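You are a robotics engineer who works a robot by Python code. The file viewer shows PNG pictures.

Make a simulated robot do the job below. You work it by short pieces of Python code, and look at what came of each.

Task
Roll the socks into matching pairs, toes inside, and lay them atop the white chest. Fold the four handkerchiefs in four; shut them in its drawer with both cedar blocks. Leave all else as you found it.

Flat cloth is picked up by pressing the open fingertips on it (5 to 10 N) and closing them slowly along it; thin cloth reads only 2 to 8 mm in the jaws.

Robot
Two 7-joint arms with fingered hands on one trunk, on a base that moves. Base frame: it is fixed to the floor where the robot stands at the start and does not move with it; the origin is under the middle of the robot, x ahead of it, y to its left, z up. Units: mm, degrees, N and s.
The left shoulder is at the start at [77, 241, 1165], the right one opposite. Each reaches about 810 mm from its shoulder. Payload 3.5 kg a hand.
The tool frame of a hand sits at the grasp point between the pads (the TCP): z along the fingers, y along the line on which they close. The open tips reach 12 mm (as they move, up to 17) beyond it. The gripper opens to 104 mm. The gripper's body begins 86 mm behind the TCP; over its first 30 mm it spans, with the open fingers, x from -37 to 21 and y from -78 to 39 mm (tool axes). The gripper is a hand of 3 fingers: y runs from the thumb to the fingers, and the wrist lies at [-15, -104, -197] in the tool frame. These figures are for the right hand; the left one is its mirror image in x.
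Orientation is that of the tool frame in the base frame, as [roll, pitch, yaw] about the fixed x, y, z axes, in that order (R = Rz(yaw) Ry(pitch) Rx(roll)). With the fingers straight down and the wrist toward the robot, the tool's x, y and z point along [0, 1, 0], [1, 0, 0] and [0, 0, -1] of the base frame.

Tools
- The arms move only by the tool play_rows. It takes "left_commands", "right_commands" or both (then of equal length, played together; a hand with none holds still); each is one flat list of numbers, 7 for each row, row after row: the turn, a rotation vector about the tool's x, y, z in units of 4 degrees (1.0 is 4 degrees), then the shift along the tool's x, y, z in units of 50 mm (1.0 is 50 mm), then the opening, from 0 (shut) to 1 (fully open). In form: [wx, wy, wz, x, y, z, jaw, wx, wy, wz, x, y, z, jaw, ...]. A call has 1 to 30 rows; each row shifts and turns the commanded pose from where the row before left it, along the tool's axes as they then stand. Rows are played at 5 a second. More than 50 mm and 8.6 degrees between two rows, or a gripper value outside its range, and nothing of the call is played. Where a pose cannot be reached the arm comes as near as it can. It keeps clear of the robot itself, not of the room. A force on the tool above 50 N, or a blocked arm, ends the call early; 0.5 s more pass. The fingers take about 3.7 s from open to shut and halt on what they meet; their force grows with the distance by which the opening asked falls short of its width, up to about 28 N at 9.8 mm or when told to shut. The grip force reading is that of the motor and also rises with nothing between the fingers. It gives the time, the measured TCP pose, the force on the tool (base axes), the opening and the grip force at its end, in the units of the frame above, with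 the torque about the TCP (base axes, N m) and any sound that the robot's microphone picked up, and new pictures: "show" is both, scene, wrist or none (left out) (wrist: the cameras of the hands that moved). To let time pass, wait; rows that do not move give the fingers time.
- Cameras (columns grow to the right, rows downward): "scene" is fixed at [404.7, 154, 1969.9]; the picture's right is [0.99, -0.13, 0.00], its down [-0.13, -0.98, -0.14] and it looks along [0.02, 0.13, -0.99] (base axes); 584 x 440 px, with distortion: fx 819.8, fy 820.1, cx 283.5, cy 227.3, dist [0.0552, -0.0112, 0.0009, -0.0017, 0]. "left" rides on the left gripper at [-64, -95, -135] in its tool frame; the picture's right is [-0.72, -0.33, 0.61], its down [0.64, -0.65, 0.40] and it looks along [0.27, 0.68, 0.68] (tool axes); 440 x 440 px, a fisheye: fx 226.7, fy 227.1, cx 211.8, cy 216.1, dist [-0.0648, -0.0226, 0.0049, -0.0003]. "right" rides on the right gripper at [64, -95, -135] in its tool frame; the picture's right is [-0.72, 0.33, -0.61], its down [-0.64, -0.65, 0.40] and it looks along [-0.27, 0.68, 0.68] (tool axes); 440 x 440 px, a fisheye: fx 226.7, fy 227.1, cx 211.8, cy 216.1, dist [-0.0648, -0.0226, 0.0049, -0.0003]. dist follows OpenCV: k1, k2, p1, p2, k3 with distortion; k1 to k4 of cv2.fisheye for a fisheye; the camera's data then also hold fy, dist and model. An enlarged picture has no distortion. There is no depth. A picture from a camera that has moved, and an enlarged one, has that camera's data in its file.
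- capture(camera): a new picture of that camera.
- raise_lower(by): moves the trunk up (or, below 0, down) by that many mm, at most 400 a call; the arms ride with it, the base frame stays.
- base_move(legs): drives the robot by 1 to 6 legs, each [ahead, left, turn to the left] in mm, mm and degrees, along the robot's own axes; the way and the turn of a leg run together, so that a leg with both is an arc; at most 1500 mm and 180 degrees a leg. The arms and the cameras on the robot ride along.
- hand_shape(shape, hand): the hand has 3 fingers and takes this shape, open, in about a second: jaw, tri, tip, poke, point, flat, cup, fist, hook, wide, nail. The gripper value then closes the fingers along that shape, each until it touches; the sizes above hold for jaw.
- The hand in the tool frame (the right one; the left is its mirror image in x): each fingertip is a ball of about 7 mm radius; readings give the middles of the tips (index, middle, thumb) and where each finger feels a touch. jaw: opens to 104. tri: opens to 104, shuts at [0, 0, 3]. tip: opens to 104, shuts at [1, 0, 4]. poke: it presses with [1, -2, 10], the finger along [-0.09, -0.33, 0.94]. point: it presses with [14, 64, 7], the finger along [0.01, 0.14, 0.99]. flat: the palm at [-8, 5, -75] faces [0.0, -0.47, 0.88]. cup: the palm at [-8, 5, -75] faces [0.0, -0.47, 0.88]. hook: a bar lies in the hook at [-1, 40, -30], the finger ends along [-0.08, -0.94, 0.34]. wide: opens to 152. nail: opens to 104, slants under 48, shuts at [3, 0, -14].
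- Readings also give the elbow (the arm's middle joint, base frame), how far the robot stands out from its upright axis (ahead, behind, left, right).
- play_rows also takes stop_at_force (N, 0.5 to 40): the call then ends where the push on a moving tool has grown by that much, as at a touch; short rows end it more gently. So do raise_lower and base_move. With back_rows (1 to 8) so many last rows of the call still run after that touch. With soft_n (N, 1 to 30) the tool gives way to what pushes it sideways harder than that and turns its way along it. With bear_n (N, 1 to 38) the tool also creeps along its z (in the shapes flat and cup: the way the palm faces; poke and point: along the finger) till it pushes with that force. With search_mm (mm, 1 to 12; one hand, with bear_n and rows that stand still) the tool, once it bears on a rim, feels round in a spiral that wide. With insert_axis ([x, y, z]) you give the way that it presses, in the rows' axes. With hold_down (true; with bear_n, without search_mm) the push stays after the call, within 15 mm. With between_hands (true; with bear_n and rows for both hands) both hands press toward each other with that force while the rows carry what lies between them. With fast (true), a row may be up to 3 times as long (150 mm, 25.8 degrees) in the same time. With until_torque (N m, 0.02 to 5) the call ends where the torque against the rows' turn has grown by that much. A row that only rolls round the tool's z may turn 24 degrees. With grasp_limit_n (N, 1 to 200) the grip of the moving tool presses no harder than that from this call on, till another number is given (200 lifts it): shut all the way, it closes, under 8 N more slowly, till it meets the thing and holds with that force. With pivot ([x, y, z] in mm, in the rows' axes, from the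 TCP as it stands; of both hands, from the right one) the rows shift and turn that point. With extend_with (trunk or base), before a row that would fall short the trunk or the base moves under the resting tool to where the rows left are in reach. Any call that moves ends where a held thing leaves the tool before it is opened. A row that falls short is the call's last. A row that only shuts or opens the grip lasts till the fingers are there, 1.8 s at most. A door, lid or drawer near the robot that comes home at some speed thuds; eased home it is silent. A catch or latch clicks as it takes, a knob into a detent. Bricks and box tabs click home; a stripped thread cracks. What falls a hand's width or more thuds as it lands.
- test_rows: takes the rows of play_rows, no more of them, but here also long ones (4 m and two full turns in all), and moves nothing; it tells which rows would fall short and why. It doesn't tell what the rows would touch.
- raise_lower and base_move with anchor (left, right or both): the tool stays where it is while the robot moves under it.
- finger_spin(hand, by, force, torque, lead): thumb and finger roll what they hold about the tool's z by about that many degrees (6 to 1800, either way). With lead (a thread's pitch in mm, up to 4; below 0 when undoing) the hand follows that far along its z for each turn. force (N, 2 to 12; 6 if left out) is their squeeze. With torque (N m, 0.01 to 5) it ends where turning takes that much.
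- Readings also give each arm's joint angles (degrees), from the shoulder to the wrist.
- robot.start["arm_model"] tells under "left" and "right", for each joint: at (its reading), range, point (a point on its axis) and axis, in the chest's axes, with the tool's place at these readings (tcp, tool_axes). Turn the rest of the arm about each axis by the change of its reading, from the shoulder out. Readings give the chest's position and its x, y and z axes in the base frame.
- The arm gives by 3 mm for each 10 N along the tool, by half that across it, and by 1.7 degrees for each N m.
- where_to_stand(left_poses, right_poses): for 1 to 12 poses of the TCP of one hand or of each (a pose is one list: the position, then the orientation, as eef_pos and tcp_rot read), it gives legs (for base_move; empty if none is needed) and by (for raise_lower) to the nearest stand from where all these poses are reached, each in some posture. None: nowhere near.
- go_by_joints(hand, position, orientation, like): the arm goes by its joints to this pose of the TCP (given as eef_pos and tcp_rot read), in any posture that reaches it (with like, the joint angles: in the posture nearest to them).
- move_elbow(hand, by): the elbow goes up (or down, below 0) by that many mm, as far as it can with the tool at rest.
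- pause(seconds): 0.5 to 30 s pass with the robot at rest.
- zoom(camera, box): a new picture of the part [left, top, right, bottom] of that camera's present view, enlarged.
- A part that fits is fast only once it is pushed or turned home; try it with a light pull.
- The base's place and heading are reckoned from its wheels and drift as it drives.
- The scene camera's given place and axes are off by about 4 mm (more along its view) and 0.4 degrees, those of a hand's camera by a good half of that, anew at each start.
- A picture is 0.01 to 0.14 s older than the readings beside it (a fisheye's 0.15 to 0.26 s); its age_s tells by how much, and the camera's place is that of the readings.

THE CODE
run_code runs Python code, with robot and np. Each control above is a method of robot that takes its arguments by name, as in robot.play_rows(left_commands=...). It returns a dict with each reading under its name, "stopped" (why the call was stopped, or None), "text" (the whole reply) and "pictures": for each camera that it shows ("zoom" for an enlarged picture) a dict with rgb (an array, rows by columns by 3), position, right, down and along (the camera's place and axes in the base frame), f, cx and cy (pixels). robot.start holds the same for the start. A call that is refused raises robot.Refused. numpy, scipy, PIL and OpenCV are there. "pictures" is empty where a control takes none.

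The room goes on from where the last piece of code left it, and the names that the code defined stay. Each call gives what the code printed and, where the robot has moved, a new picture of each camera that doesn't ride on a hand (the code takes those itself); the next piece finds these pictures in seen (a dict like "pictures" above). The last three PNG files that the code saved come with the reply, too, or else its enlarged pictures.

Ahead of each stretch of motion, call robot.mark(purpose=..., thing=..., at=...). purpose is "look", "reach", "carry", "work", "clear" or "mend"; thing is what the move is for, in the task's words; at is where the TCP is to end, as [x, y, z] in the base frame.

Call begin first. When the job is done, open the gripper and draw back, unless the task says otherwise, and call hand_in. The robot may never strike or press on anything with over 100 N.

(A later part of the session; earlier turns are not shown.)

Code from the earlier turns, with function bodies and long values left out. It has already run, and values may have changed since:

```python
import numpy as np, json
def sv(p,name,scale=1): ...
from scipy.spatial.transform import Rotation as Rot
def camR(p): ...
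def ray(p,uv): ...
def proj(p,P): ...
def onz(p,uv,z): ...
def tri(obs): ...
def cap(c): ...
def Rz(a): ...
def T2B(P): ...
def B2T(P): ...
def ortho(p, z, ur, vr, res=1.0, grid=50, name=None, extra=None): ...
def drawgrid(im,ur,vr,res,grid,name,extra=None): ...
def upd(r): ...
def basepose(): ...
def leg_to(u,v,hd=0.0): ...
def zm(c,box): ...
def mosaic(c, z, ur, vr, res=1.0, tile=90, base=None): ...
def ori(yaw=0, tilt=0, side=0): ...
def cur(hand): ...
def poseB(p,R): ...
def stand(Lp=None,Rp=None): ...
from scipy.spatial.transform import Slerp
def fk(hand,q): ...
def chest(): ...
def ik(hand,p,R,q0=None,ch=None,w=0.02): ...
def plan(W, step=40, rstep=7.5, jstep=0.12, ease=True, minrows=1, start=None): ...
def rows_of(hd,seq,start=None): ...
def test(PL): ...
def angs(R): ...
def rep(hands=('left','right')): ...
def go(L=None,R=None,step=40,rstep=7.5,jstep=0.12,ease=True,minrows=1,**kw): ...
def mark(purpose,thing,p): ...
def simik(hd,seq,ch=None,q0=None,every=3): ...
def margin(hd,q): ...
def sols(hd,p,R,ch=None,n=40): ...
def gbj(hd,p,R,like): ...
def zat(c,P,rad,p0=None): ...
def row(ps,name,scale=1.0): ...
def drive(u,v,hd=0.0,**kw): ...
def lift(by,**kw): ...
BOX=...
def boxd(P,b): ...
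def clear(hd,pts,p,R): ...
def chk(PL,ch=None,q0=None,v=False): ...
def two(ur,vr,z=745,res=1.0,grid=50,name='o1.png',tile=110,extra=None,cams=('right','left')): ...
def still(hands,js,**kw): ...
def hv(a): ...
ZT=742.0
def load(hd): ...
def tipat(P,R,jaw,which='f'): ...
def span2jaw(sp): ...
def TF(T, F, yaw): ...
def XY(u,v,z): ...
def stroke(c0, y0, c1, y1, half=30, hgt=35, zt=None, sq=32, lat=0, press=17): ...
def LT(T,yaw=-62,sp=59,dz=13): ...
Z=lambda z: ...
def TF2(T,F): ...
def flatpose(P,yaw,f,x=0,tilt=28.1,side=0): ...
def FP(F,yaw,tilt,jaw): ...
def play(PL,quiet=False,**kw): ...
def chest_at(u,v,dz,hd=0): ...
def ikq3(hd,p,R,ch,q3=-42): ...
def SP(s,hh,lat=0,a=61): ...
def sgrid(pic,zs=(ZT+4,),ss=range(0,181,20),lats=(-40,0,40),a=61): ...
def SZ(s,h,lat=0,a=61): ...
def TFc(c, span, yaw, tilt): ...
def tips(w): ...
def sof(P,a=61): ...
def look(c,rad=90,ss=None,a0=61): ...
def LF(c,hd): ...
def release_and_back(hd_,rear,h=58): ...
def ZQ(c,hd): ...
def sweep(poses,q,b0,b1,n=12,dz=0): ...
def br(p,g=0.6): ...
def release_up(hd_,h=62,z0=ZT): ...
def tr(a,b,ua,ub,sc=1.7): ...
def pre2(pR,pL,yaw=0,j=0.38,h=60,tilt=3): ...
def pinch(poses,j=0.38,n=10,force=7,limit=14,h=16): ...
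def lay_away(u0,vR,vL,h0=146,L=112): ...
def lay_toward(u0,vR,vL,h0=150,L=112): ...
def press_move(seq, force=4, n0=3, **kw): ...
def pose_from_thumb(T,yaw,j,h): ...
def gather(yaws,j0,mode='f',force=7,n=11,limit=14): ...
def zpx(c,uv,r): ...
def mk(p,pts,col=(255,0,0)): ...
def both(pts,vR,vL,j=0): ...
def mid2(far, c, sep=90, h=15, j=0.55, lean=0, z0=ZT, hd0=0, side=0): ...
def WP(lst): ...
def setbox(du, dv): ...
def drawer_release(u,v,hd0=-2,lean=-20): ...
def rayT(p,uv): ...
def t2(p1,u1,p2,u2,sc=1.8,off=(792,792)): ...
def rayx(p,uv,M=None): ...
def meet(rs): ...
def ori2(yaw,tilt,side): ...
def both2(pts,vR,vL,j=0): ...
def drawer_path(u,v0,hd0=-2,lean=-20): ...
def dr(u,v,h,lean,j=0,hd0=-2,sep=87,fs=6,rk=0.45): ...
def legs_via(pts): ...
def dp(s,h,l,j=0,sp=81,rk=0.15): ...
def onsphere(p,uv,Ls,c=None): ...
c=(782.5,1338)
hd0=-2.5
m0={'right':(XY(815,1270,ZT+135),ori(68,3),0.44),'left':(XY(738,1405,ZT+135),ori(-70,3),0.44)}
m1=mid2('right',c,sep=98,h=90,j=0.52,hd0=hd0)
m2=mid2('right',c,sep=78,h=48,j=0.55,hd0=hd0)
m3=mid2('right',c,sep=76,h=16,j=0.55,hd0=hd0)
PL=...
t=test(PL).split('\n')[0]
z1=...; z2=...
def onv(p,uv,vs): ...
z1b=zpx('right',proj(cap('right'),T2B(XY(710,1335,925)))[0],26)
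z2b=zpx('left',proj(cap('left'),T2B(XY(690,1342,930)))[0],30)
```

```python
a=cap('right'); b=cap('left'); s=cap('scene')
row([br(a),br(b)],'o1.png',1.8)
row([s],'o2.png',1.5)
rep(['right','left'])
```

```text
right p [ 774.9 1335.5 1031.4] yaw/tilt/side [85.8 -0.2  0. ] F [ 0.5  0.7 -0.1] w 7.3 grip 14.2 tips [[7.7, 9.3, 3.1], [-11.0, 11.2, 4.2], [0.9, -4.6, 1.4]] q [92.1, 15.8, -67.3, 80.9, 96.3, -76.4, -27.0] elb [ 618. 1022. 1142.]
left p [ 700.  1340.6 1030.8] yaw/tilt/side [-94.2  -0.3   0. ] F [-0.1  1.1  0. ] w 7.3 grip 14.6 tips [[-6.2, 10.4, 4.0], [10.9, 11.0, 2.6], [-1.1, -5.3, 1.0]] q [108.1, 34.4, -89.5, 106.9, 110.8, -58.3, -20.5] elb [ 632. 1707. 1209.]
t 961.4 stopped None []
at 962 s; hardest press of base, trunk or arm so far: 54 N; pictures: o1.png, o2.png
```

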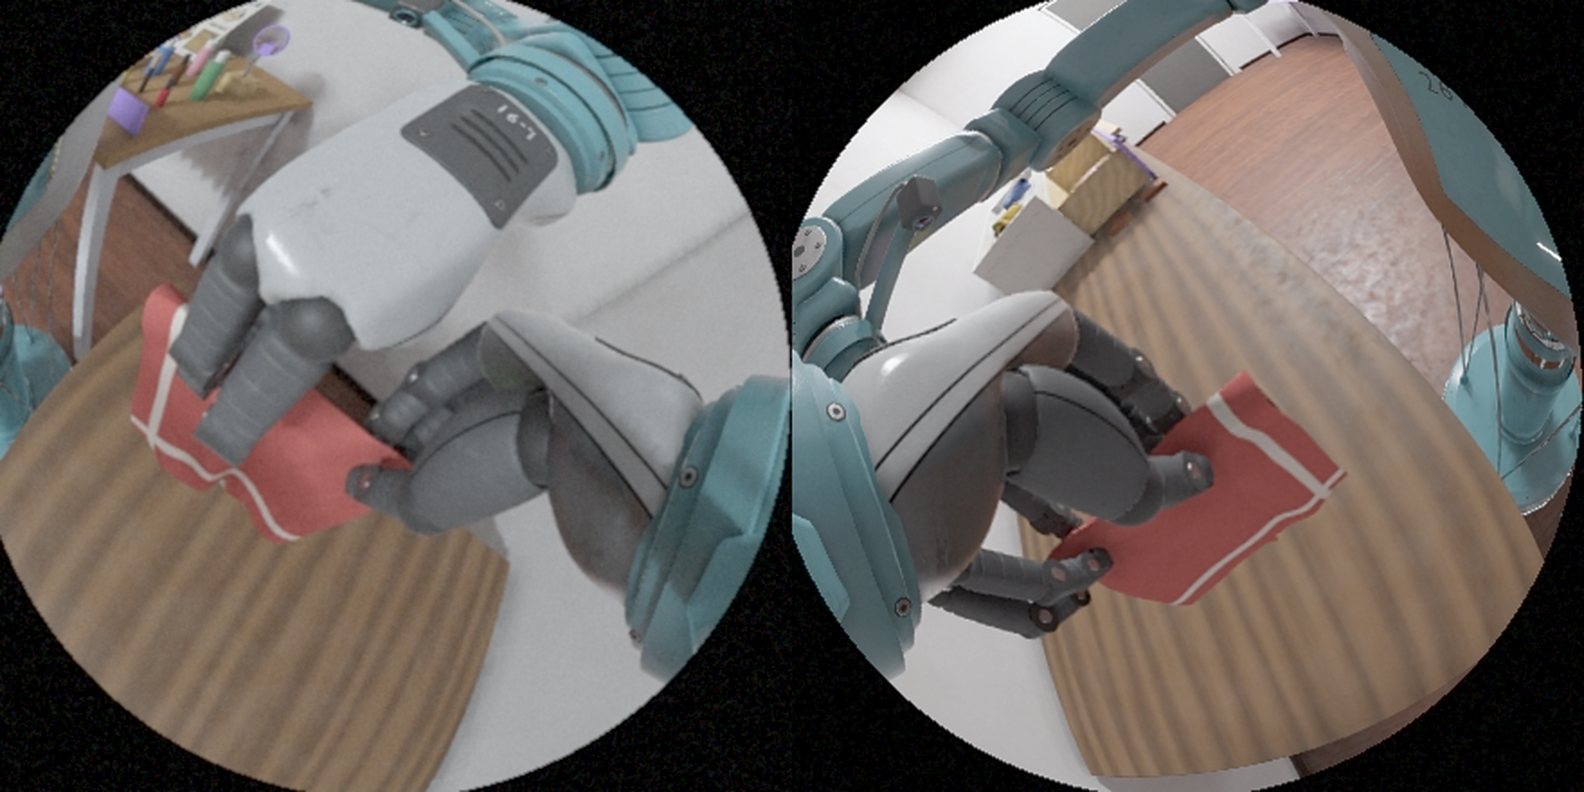

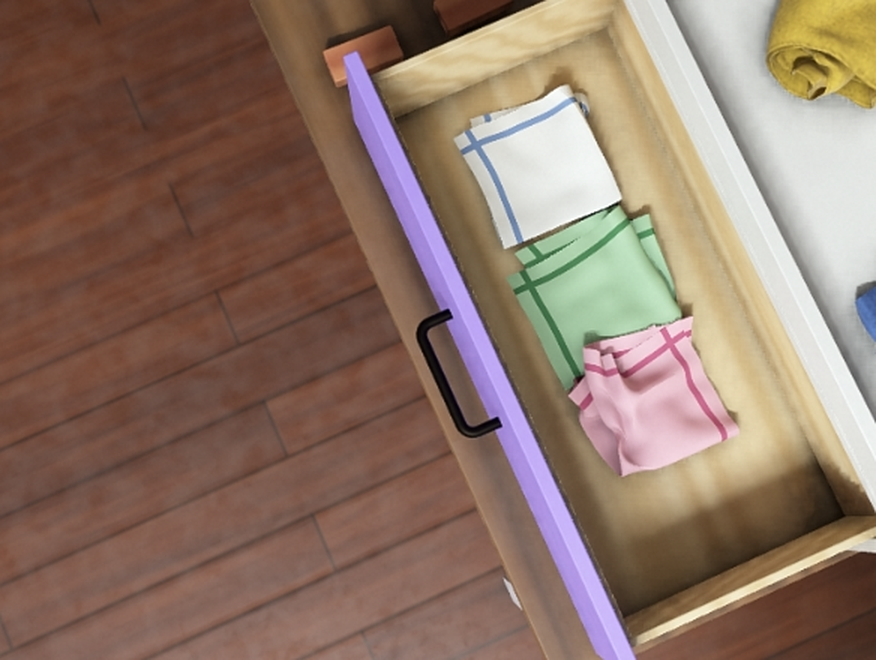

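```python
za=zm('right',[50,135,260,345]); zb=zm('left',[130,170,330,370])
row([br(za),br(zb)],'o1.png',1.8)
print(za['rgb'].shape)
print(robot.start['text'][:3000])
```

```text
(440, 440, 3)
clock: 0.0
left_eef_pos: [326.8, 428.1, 1029.5]
left_tcp_rot: [-179.9, 0.0, 90.0]
left_force: [0.0, 0.0, 0.0]
left_wrist_torque: [0.0, 0.0, 0.0]
left_width: 103.6
left_finger_force: 0.1
left_shape: jaw
left_fingertips: [[-5.7, 58.4, 2.6], [10.9, 59.1, 3.3], [-0.5, -59.0, 1.9]]
left_joint angles: [-26.2, 60.5, 69.2, 139.2, 80.4, -93.1, 20.9]
left_elbow: [13.0, 516.0, 1057.0]
right_eef_pos: [461.9, 43.9, 942.2]
right_tcp_rot: [180.0, -0.1, 89.9]
right_force: [0.0, 0.0, 0.0]
right_wrist_torque: [0.0, 0.0, 0.0]
right_width: 103.6
right_finger_force: 0.0
right_shape: jaw
right_fingertips: [[6.1, 57.9, 3.1], [-11.6, 59.7, 4.1], [0.0, -58.6, 2.0]]
right_joint angles: [94.1, 7.3, -90.0, 107.6, -131.7, 96.9, -82.2]
right_elbow: [379.0, -250.0, 1138.0]
trunk travel left (down, up): [-262.0, 492.0]
robot x, y, heading: [1.1, 3.2, -0.1]
stands out: [540.0, 240.0, 580.0, 310.0]
chest position: [57.6, 0.0, 1167.9]
chest axes: [[0.9871, 0.0, -0.1599], [0.0, 1.0, 0.0], [0.1599, 0.0, 0.9871]]
at 962 s; hardest press of base, trunk or arm so far: 54 N; pictures: o1.png
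```

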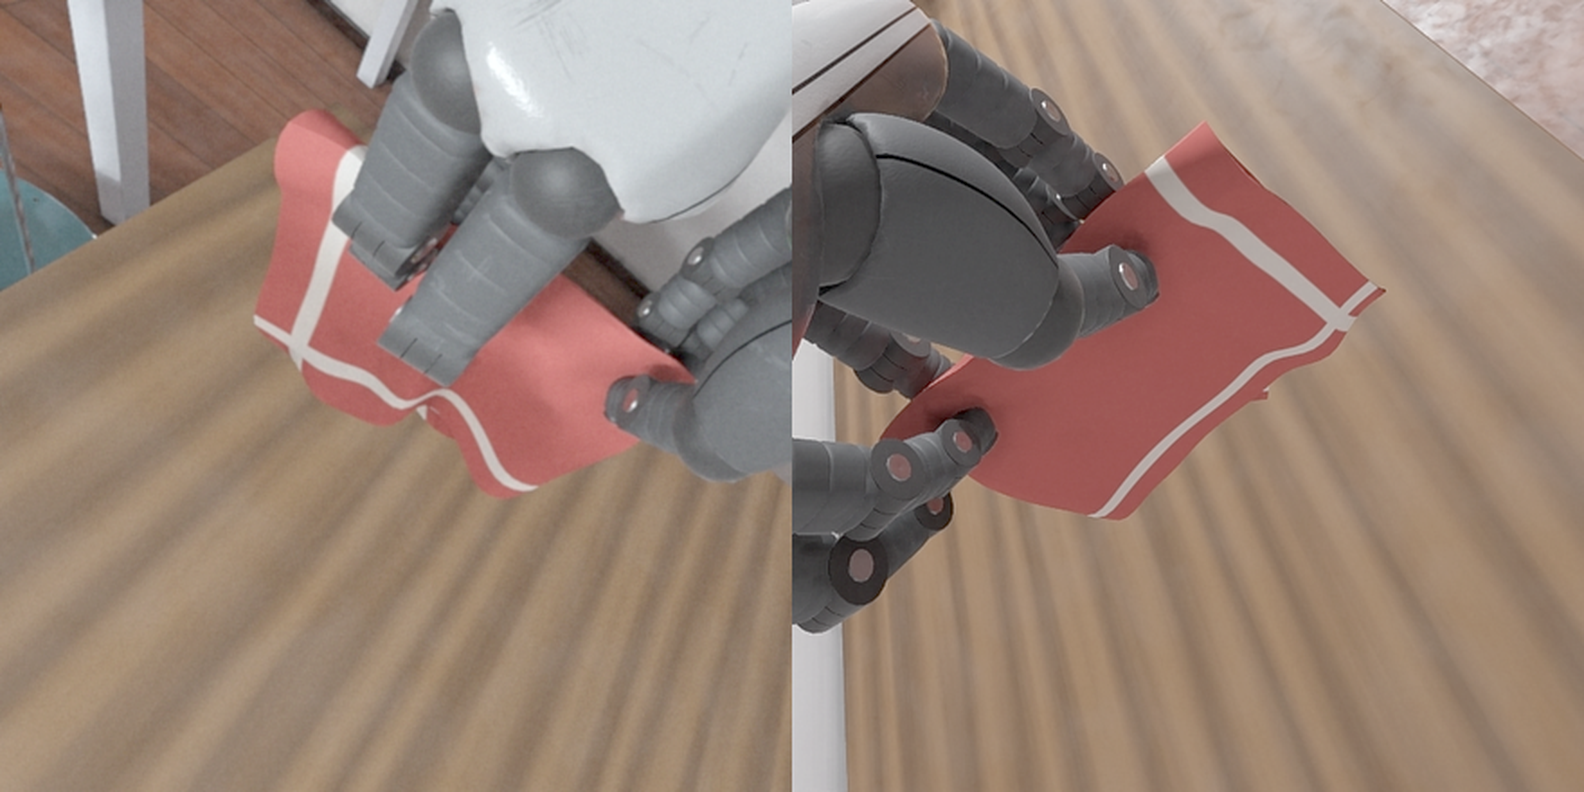

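```python
print(BOX.keys(), basepose(), chest()[0], B2T(chest()[0]))
pr,Rr=cur('right'); pl,Rl=cur('left')
W={'right':[(pr,None,0.3),(XY(785,1325,1075),None,0.3),(XY(770,1270,1085),ori(60,0,15),0.3),(XY(745,1235,1030),ori(25,0,38),0.3),(XY(735,1235,990),ori(0,0,48),0.3)],
   'left':[(pl,None,0),(XY(700,1348,1035),None,0),(XY(708,1370,1050),ori(-75,0,0),0),(XY(722,1392,1070),ori(-35,0,0),0),(XY(730,1400,1080),ori(-5,0,0),0)]}
PL=plan(W,step=30,rstep=6.5); chk(PL); print(test(PL))
```

```text
dict_keys(['table', 'wall', 'front', 'frontb', 'sideL', 'sideR', 'chest', 'floor']) [-114.1 1367.7   12. ] [ 323.62 1340.84 1170.3 ] [ 680.67 1199.7  1170.3 ]
right rows 23 ikerr 0.0 jmargin 17 clear ('hand-table', 267, 22) q [ 63.  56. -60. 127.  55. -46.  84.] elb [ 471.  853. 1067.]
left rows 23 ikerr 0.0 jmargin 19 clear ('hand-table', 341, 0) q [129.  33. -99. 123.  78. -82.  91.] elb [ 605. 1702. 1298.]
every row is in reach
left fingertips at the last pose, as now bent (base frame): [[327.0, 1544.0, 1076.0], [324.0, 1560.0, 1077.0], [311.0, 1545.0, 1079.0]]
right fingertips at the last pose, as now bent (base frame): [[374.0, 1399.0, 993.0], [378.0, 1389.0, 979.0], [361.0, 1390.0, 990.0]]
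at 962 s; hardest press of base, trunk or arm so far: 54 N; pictures: scene
```

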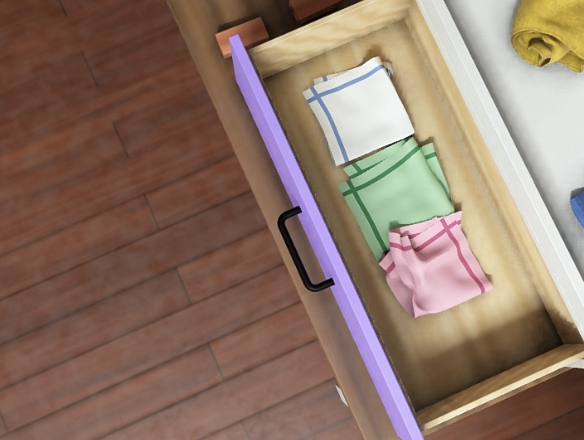

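```python
mark('mend','red handkerchief',XY(735,1235,990))
play(PL)
a=cap('right'); b=cap('left')
row([br(a),br(b)],'o1.png',1.8)
c=cur('left')[0]+[0,0,-110]
za=zat('right',c,150,a); zb=zat('left',c,150,b)
row([br(za),br(zb)],'o2.png',1.8)
```

```text
right p [ 735.7 1235.   990. ] yaw/tilt/side [-0.   0.1 47.9] F [ 0.  -1.7  0. ] w 29.7 grip 0.1 tips [[5.3, 21.9, 4.1], [-11.7, 23.1, 4.1], [0.4, -22.7, 2.6]] q [65.2, 56.5, -62.2, 127.3, 54.6, -44.8, 84.9] elb [ 473.  851. 1072.]
left p [ 730.1 1400.2 1080.5] yaw/tilt/side [-5.  -0.1 -0.2] F [-0.4  1.1 -0.4] w 4.5 grip 13.7 tips [[-7.1, 9.9, 4.1], [10.7, 10.5, 3.0], [1.3, -5.1, 1.9]] q [130.6, 32.9, -100.1, 123.0, 78.9, -80.9, 90.7] elb [ 603. 1703. 1301.]
t 968.4 stopped None []
at 969 s; hardest press of base, trunk or arm so far: 54 N; pictures: scene, o1.png, o2.png
```

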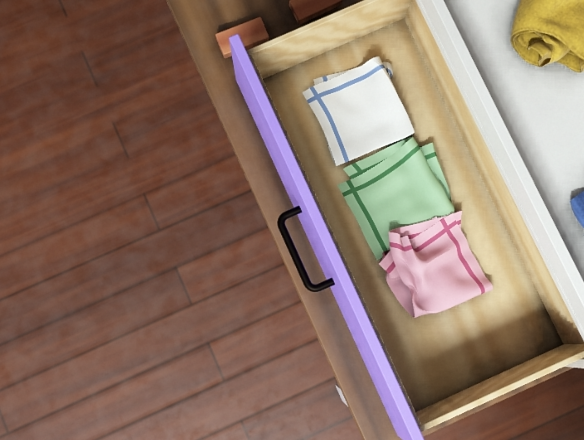

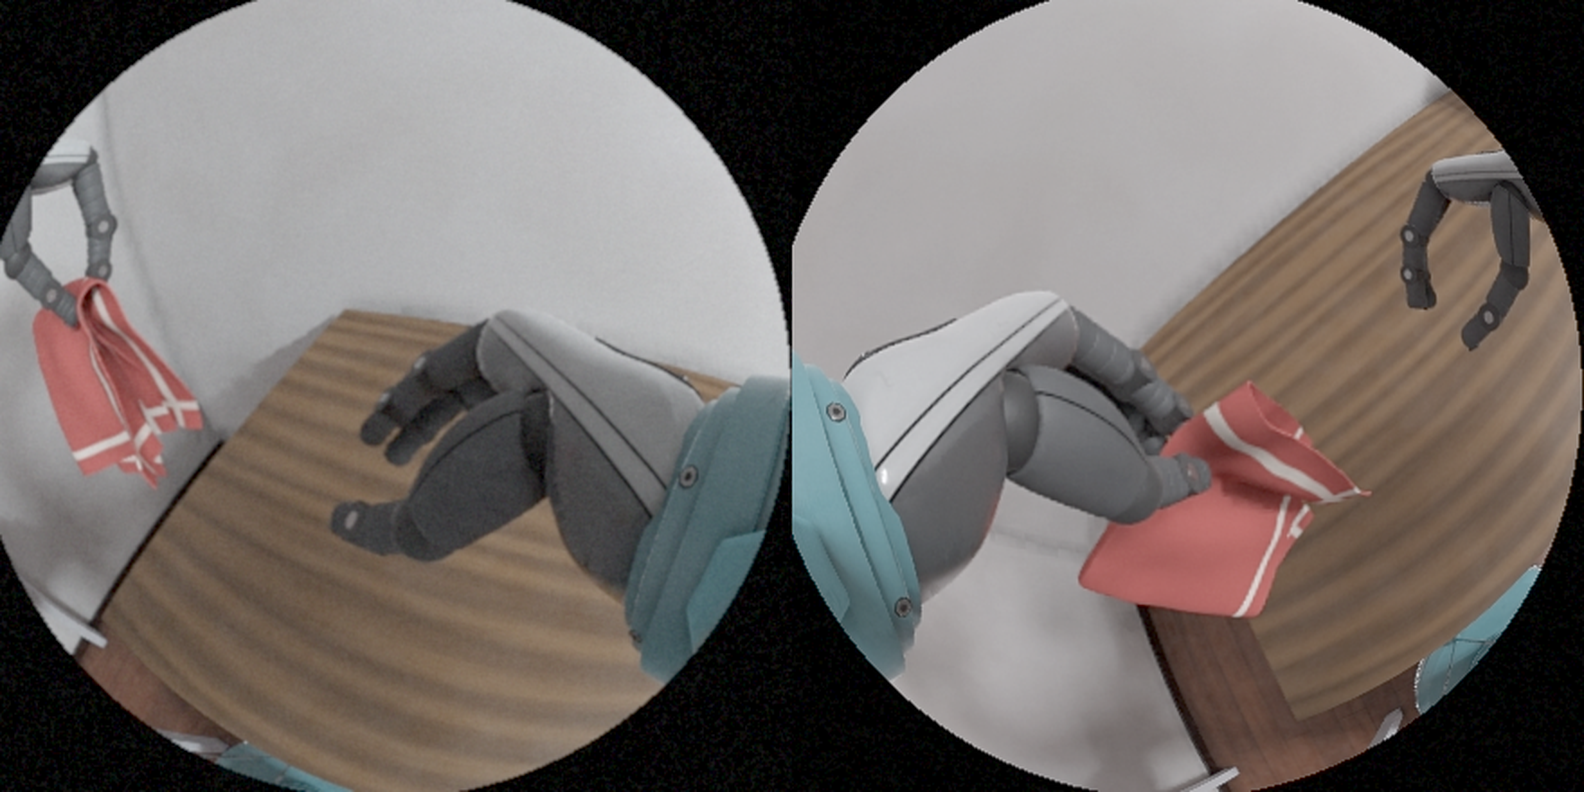

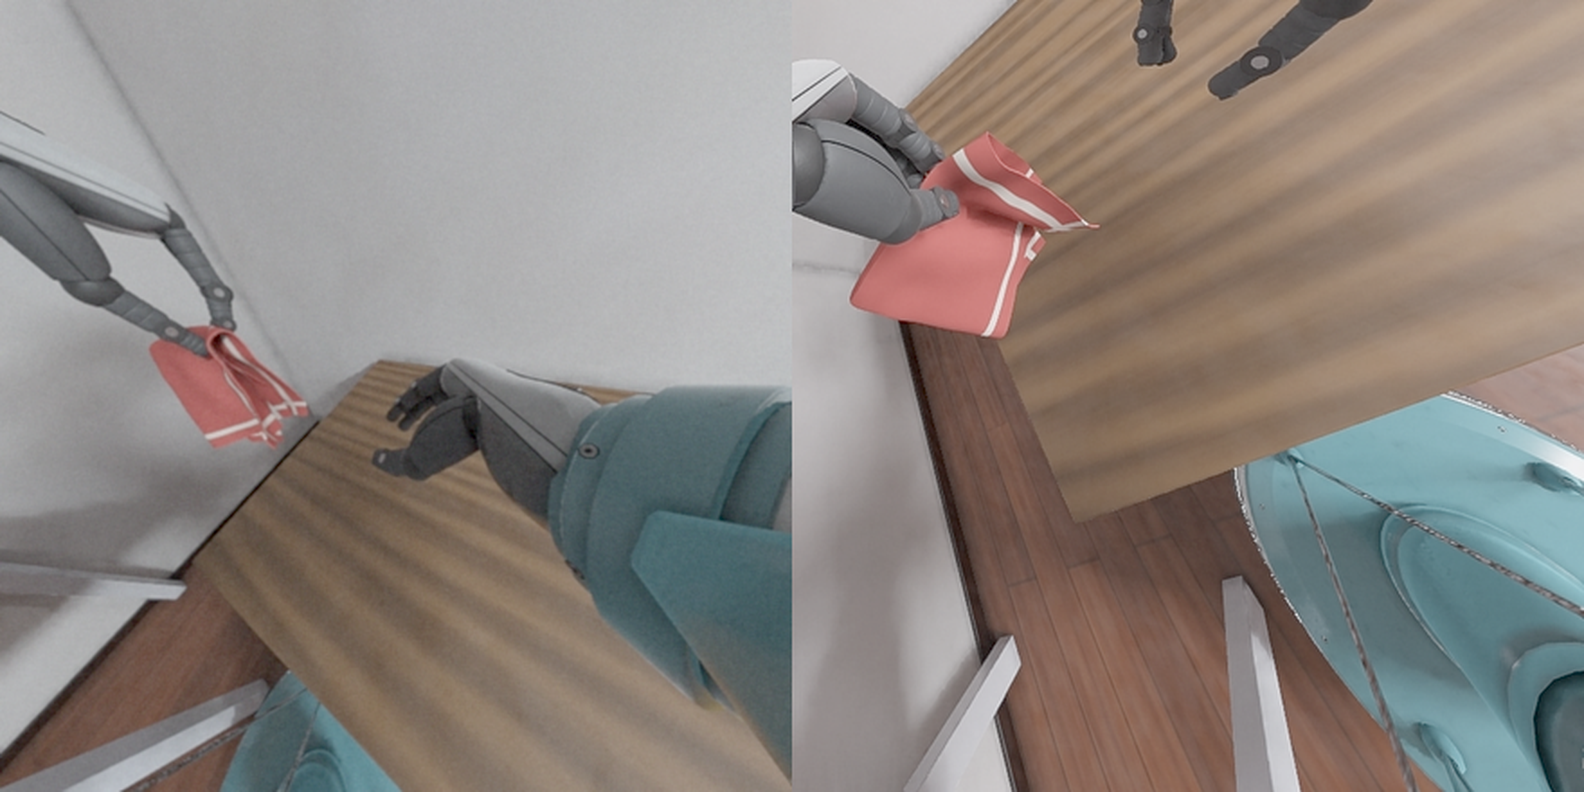

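```python
za=zm('right',[5,150,130,275]); zb=zm('left',[200,200,330,330])
row([br(za),br(zb)],'o1.png',1.8)
```

```text
at 969 s; hardest press of base, trunk or arm so far: 54 N; pictures: o1.png
```

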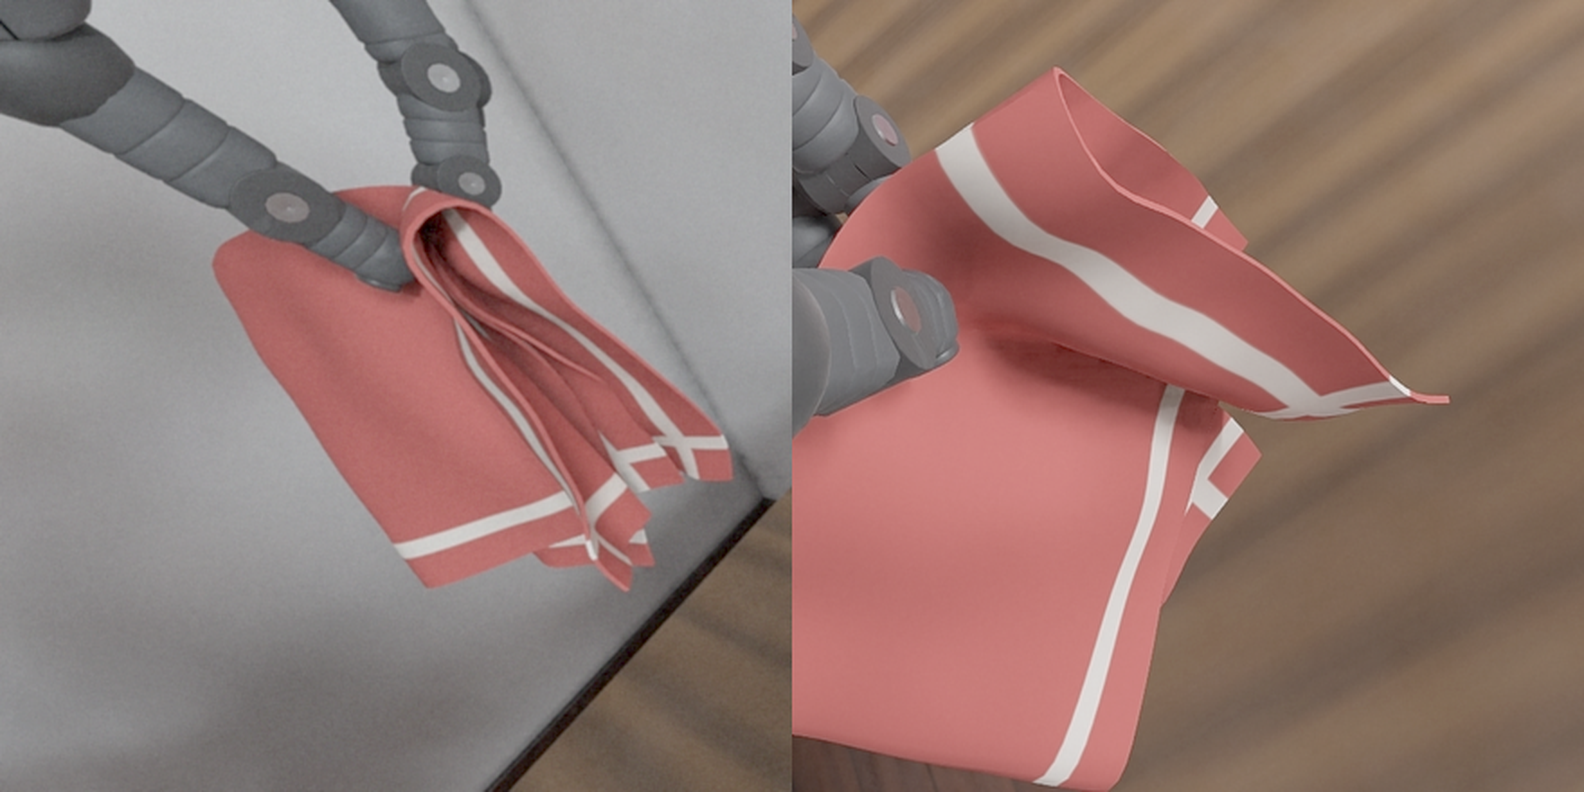

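```python
print('near tip',tr(za,zb,(628,590),(1448,400),1.8))
print('near cross',tr(za,zb,(588,530),(1305,405),1.8))
print('near stripe end on hem',tr(za,zb,(594,555),(1400,387),1.8))
print('far tip',tr(za,zb,(731,478),(1247,243),1.8))
print('far stripe end',tr(za,zb,(725,443),(1210,203),1.8))
print('inner near',tr(za,zb,(650,515),(1260,455),1.8))
print('hem mid',tr(za,zb,(440,203),(1058,70),1.8))
print('crease near stripe',tr(za,zb,(400,550),(1045,782),1.8))
```

```text
near tip (array([ 696., 1350.,  977.]), array([0.2, 0.2]))
near cross (array([ 707., 1371.,  988.]), array([1.1, 1.1]))
near stripe end on hem (array([ 698., 1354.,  992.]), array([0.8, 0.8]))
far tip (array([ 751., 1358.,  969.]), array([0.7, 0.7]))
far stripe end (array([ 756., 1358.,  984.]), array([1.2, 1.2]))
inner near (array([ 723., 1388.,  960.]), array([7.5, 7.5]))
hem mid (array([ 727., 1355., 1092.]), array([3., 3.]))
crease near stripe (array([ 689., 1471.,  967.]), array([0., 0.]))
at 969 s; hardest press of base, trunk or arm so far: 54 N; pictures: none, as the robot has not moved
```

```python
Rg=ori(-22,0,48); G=XY(706,1368,992)
print(Rg.round(2))
pre=G-55*Rg[:,2]*np.array([1,1,0.3])
PL=plan({'right':[(XY(700,1300,1000),ori(-16,0,48),0.28),(XY(696,1340,997),Rg,0.28),(G,Rg,0.28)]},step=22,rstep=6); chk(PL); print(test(PL))
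mark('mend','red handkerchief',G)
play(PL)
a=cap('right'); b=cap('left')
za=zm('right',[110,190,290,370]); zb=zm('left',[200,200,330,330])
row([br(za),br(zb)],'o1.png',1.8)
```

```text
[[ 0.25  0.93  0.28]
 [ 0.62 -0.37  0.69]
 [ 0.74  0.   -0.67]]
right rows 8 ikerr 0.0 jmargin 3 clear ('fore-table', 200, 7) q [ 63.  20. -71. 134.  12. -93. 122.] elb [ 562. 1006. 1000.]
every row is in reach
right fingertips at the last pose, as now bent (base frame): [[324.0, 1514.0, 994.0], [324.0, 1503.0, 981.0], [277.0, 1514.0, 990.0]]
right p [ 706.4 1368.3  991.6] yaw/tilt/side [-21.7  -0.   48. ] F [-0.3 -1.7 -0.2] w 29.0 grip 0.2 tips [[5.7, 20.3, 3.6], [-11.3, 21.4, 4.2], [-0.3, -23.3, 3.6]] q [62.7, 19.9, -70.7, 133.6, 11.9, -92.5, 122.0] elb [ 562. 1005. 1000.]
t 971.1 stopped None []
at 971 s; hardest press of base, trunk or arm so far: 54 N; pictures: scene, o1.png
```

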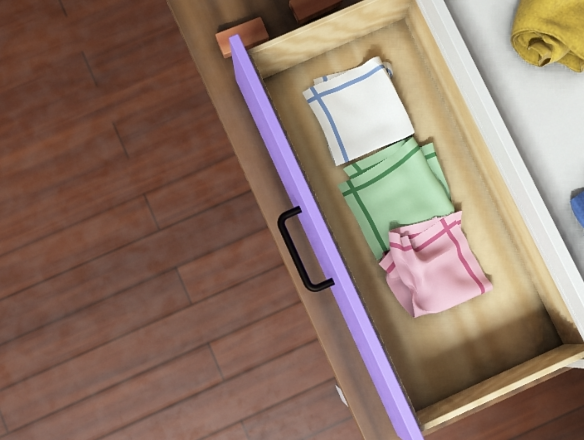

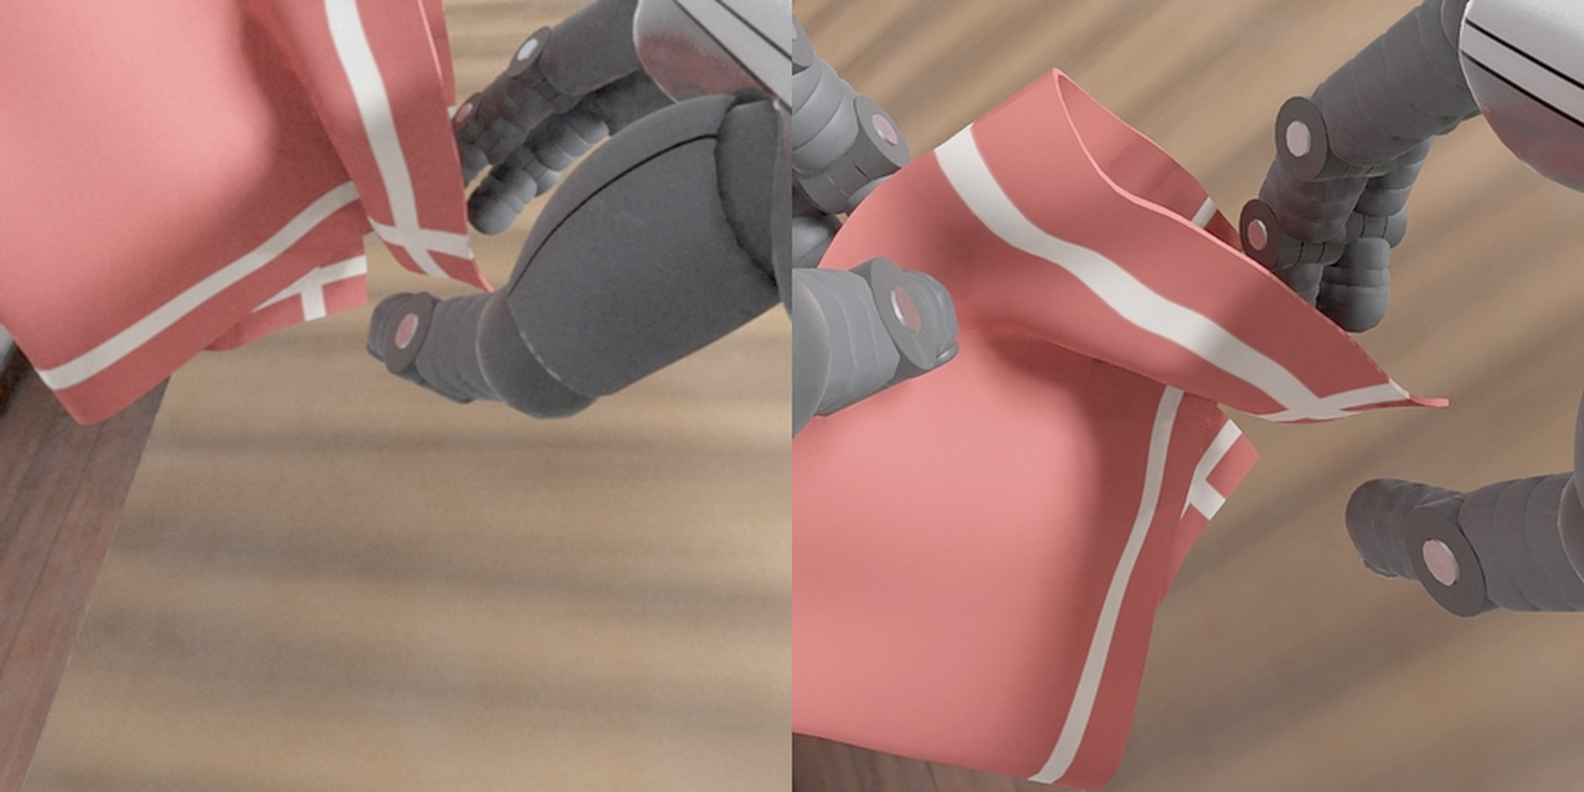

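```python
p,R=cur('right')
for nm,t in (('idx',[6,0,4]),('mid',[-11,0,4]),('thumb',[0,0,3])):
    X=p+R@np.array(t); print(nm,X.round(0),(proj(za,T2B(X))[0]*1.8).round(0),(proj(zb,T2B(X))[0]*1.8+[792,0]).round(0))
print('cross',tr(za,zb,(408,238),(1305,405),1.8),'tip',tr(za,zb,(492,292),(1448,402),1.8),'hem end',tr(za,zb,(470,245),(1400,387),1.8),'bottom end',tr(za,zb,(437,275),(1290,420),1.8))
```

```text
idx [ 709. 1375.  993.] [410. 222.] [1279.  409.]
mid [ 705. 1364.  981.] [460. 262.] [1354.  405.]
thumb [ 707. 1370.  990.] [430. 235.] [1308.  406.]
cross (array([ 707., 1373.,  990.]), array([2.6, 2.6])) tip (array([ 694., 1354.,  983.]), array([3.2, 3.2])) hem end (array([ 697., 1357.,  998.]), array([2.9, 2.9])) bottom end (array([ 718., 1376.,  958.]), array([3., 3.]))
at 971 s; hardest press of base, trunk or arm so far: 54 N; pictures: none, as the robot has not moved
```

```python
G=XY(707.5,1371.5,998)
PL=plan({'right':[(G,Rg,0.2),(G,Rg,0.0)]},jstep=0.06); play(PL,grasp_limit_n=14)
still(['right'],[0,0])
za=zm('right',[110,190,290,370]); zb=zm('left',[200,200,330,330])
row([br(za),br(zb)],'o1.png',1.8)
```

```text
right p [ 707.  1370.6  998.3] yaw/tilt/side [-22.1   0.2  48.1] F [-0.1 -2.1  0.1] w 5.6 grip 14.3 tips [[5.5, 8.4, 2.6], [-11.1, 9.3, 3.2], [1.4, -5.9, 2.5]] q [64.4, 19.0, -70.8, 133.5, 12.8, -93.9, 123.0] elb [ 568. 1009. 1006.]
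t 973.8 stopped None []
right p [ 707.  1370.6  998.5] yaw/tilt/side [-22.1   0.2  48.1] F [-0.3 -2.1  0.6] w 5.2 grip 14.1 tips [[5.5, 8.4, 2.6], [-11.2, 6.7, 2.7], [0.8, -6.3, 0.7]] q [64.4, 19.0, -70.8, 133.6, 12.8, -93.9, 123.1] elb [ 568. 1009. 1006.]
t 974.3 stopped None []
at 974 s; hardest press of base, trunk or arm so far: 54 N; pictures: scene, o1.png
```

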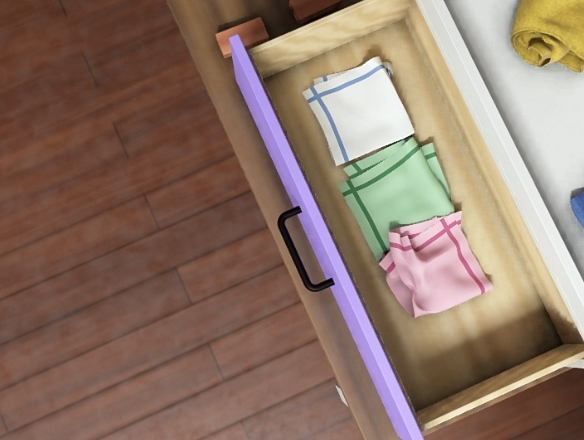

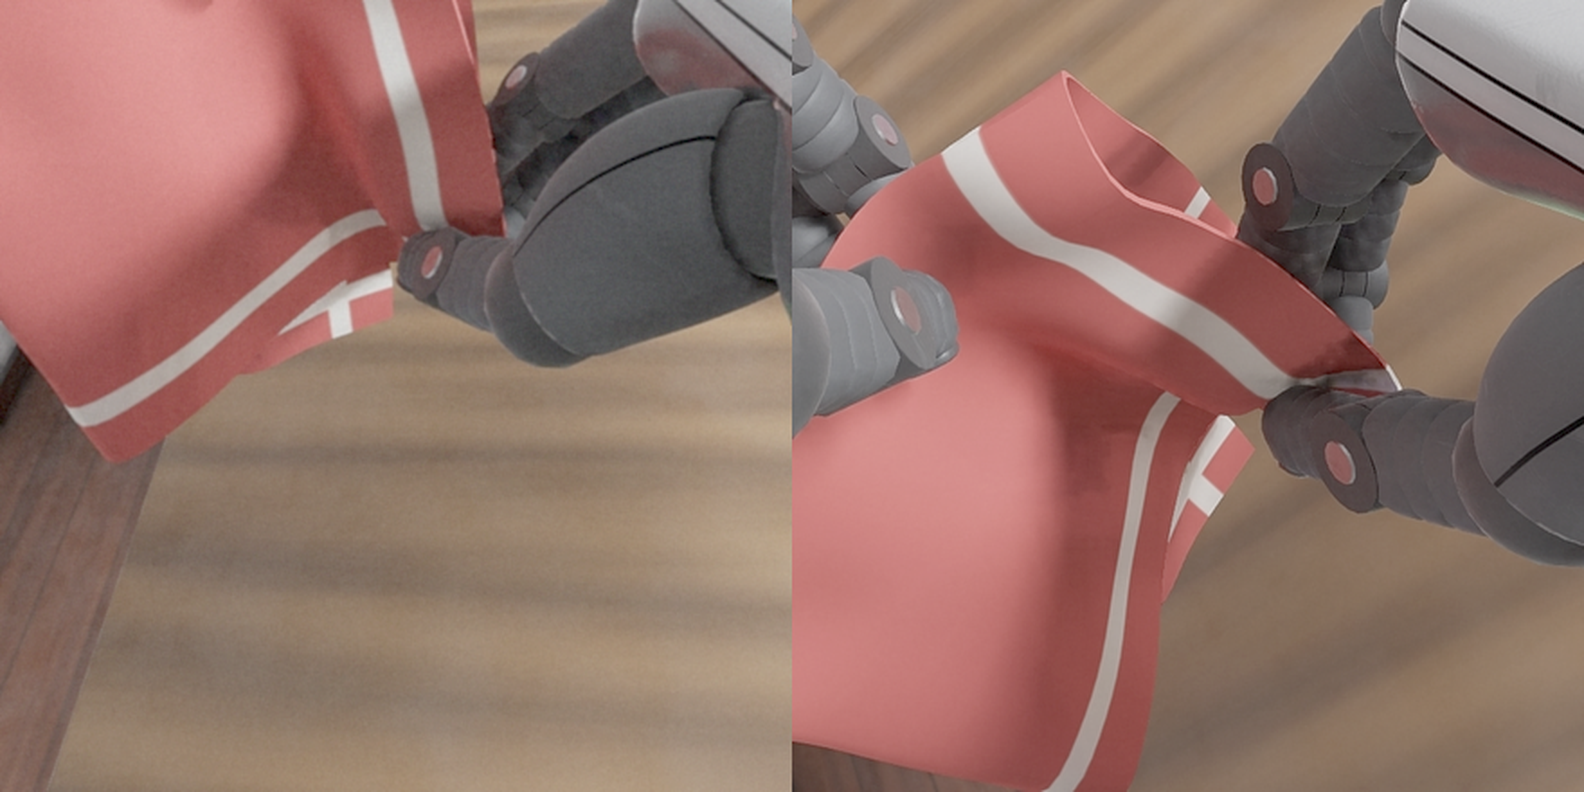

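```python
pr,Rr=cur('right'); pl,Rl=cur('left')
RT=ori2(104,72,-48)
sl=Slerp([0,1],Rot.from_matrix([Rr,RT]))
W={'right':[(XY(708,1345,1030),sl(0.1).as_matrix(),0),(XY(722,1322,1068),sl(0.3).as_matrix(),0),(XY(750,1315,1092),sl(0.65).as_matrix(),0),(XY(770,1315,1095),RT,0)],
   'left':[(XY(730,1402,1082),None,0.12),(XY(730,1425,1100),None,0.3),(XY(740,1475,1040),ori(0,0,-22),0.3),(XY(750,1480,910),ori(0,0,-48),0.3)]}
PL=plan(W,step=32,rstep=6.5,jstep=0.08); chk(PL); print(test(PL))
```

```text
right rows 18 ikerr 1.6 jmargin 2 clear ('fore-table', 130, 17) q [ 36.  26. -32. 112. -54.  22.  90.] elb [467. 972. 930.]
left rows 18 ikerr 0.0 jmargin 9 clear ('hand-table', 187, 17) q [  85.   72. -103.  125.   27.  -19.  112.] elb [ 494. 1850. 1130.]
every row is in reach
left fingertips at the last pose, as now bent (base frame): [[324.0, 1625.0, 913.0], [320.0, 1638.0, 900.0], [308.0, 1628.0, 908.0]]
right fingertips at the last pose, as now bent (base frame): [[372.0, 1483.0, 1101.0], [388.0, 1478.0, 1104.0], [378.0, 1476.0, 1089.0]]
at 974 s; hardest press of base, trunk or arm so far: 54 N; pictures: scene
```

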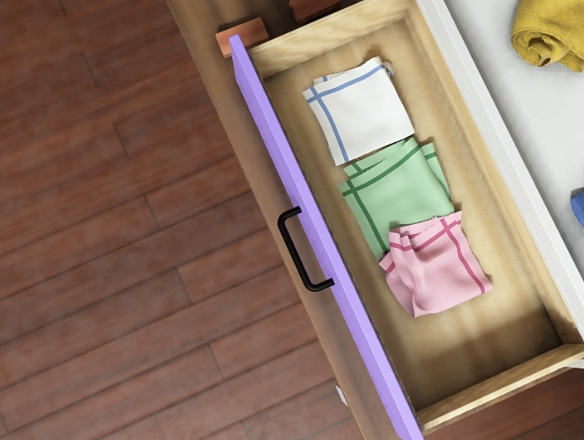

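```python
mark('mend','red handkerchief',XY(750,1480,910))
play(PL)
a=cap('right'); b=cap('left')
row([br(a),br(b)],'o1.png',1.8)
```

```text
right p [ 770.3 1315.  1095.3] yaw/tilt/side [ 57.5  77.8 -13.2] F [-0.8 -4.3 -0.4] w 4.5 grip 14.0 tips [[5.1, 9.2, 2.7], [-10.9, 6.5, 2.0], [1.0, -5.1, 1.4]] q [33.3, 20.3, -26.0, 111.5, -64.7, 28.2, 97.9] elb [461. 997. 914.]
left p [ 749.7 1480.8  910.5] yaw/tilt/side [  0.1   0.2 -47.7] F [-0.8  1.1 -0.8] w 31.1 grip 0.0 tips [[-5.8, 21.1, 4.4], [10.7, 22.6, 3.7], [-0.2, -22.6, 2.7]] q [84.7, 72.6, -102.8, 125.2, 26.8, -20.0, 111.9] elb [ 493. 1850. 1130.]
t 978.4 stopped None []
at 978 s; hardest press of base, trunk or arm so far: 54 N; pictures: scene, o1.png
```

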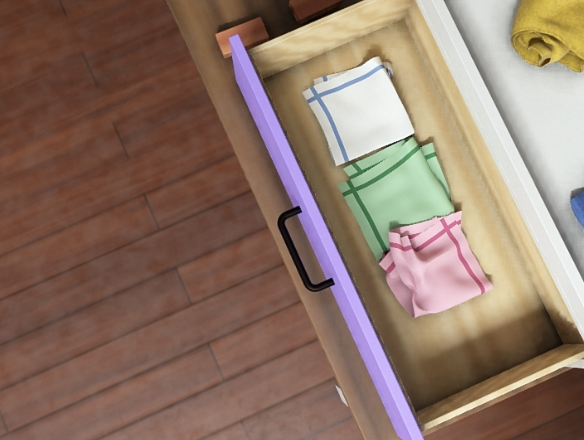

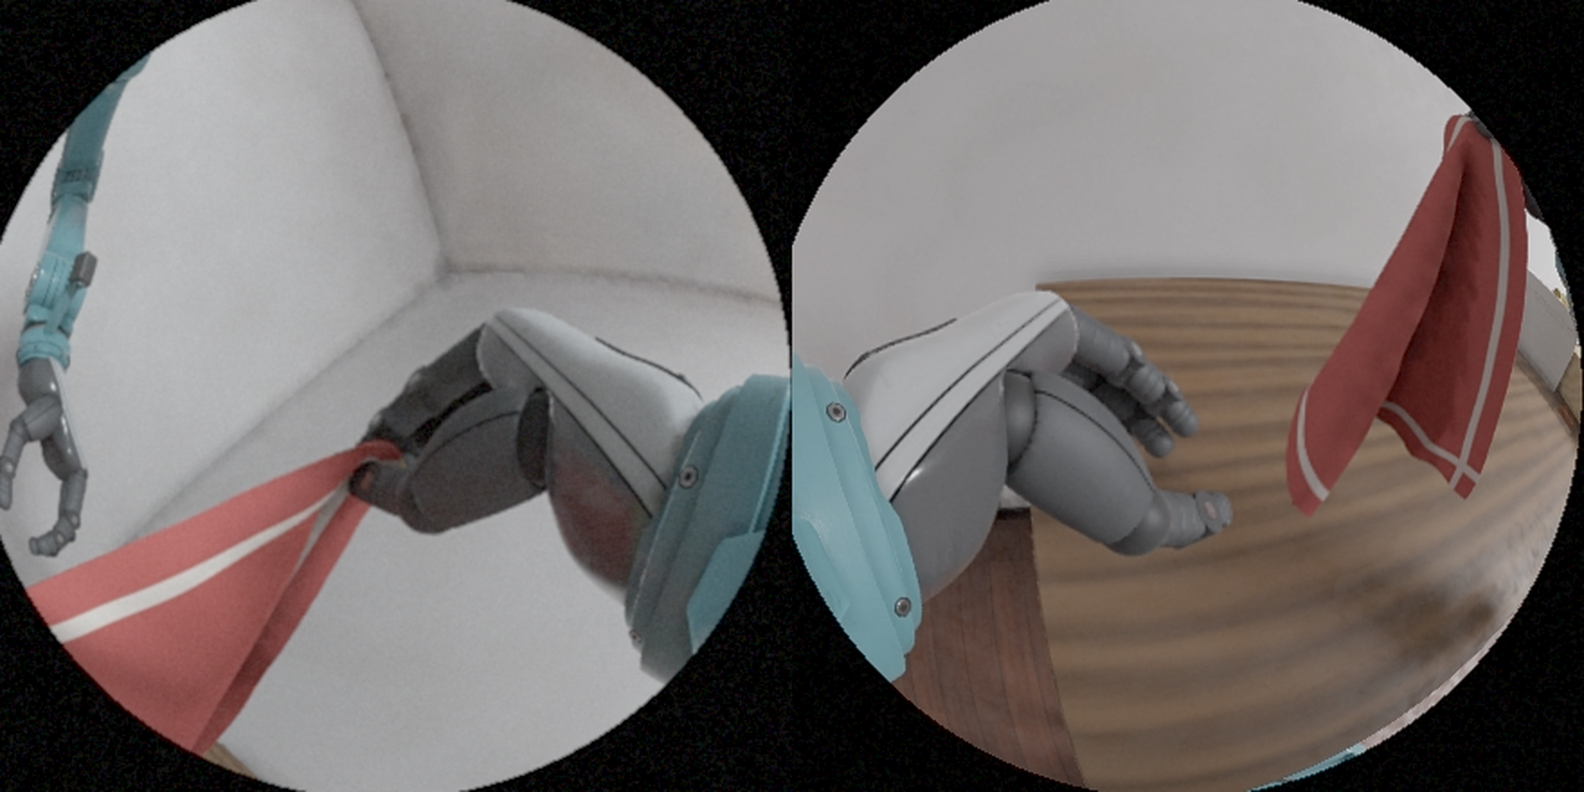

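```python
c=cur('right')[0]; print(cur('right')[1].round(2))
P1=b
def px(u): return (np.array(u,float)-[792,0])/1.8
for nm,u,Ls in (('cross',(1463,468),[205,215,222]),('tip',(1468,499),[225,235,242]),('hem stripe end',(1479,478),[205,215,222]),('bottom stripe end',(1453,486),[225,235,242]),('low corner',(1312,517),[320,335,345]),('inner fold',(1385,408),[220,240,260])):
    print(nm,onsphere(b,px(u),Ls,c))
zb=zm('left',[260,50,430,300]); za=zm('right',[0,215,240,430])
row([br(za),br(zb)],'o1.png',1.8)
```

```text
[[-0.82 -0.07  0.57]
 [ 0.52  0.3   0.8 ]
 [-0.23  0.95 -0.21]]
cross [array([ 697., 1306.,  904.]), array([ 700., 1289.,  894.]), array([ 702., 1279.,  887.])]
tip [array([ 678., 1301.,  890.]), array([ 680., 1287.,  880.]), array([ 681., 1277.,  874.])]
hem stripe end [array([ 682., 1306.,  911.]), array([ 684., 1289.,  900.]), array([ 685., 1278.,  894.])]
bottom stripe end [array([ 695., 1299.,  884.]), array([ 697., 1284.,  874.]), array([ 699., 1275.,  868.])]
low corner [array([ 761., 1340.,  777.]), array([ 767., 1329.,  761.]), array([ 771., 1321.,  750.])]
inner fold [array([ 782., 1297.,  876.]), array([ 794., 1275.,  860.]), array([ 805., 1254.,  845.])]
at 981 s; hardest press of base, trunk or arm so far: 54 N; pictures: o1.png
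```

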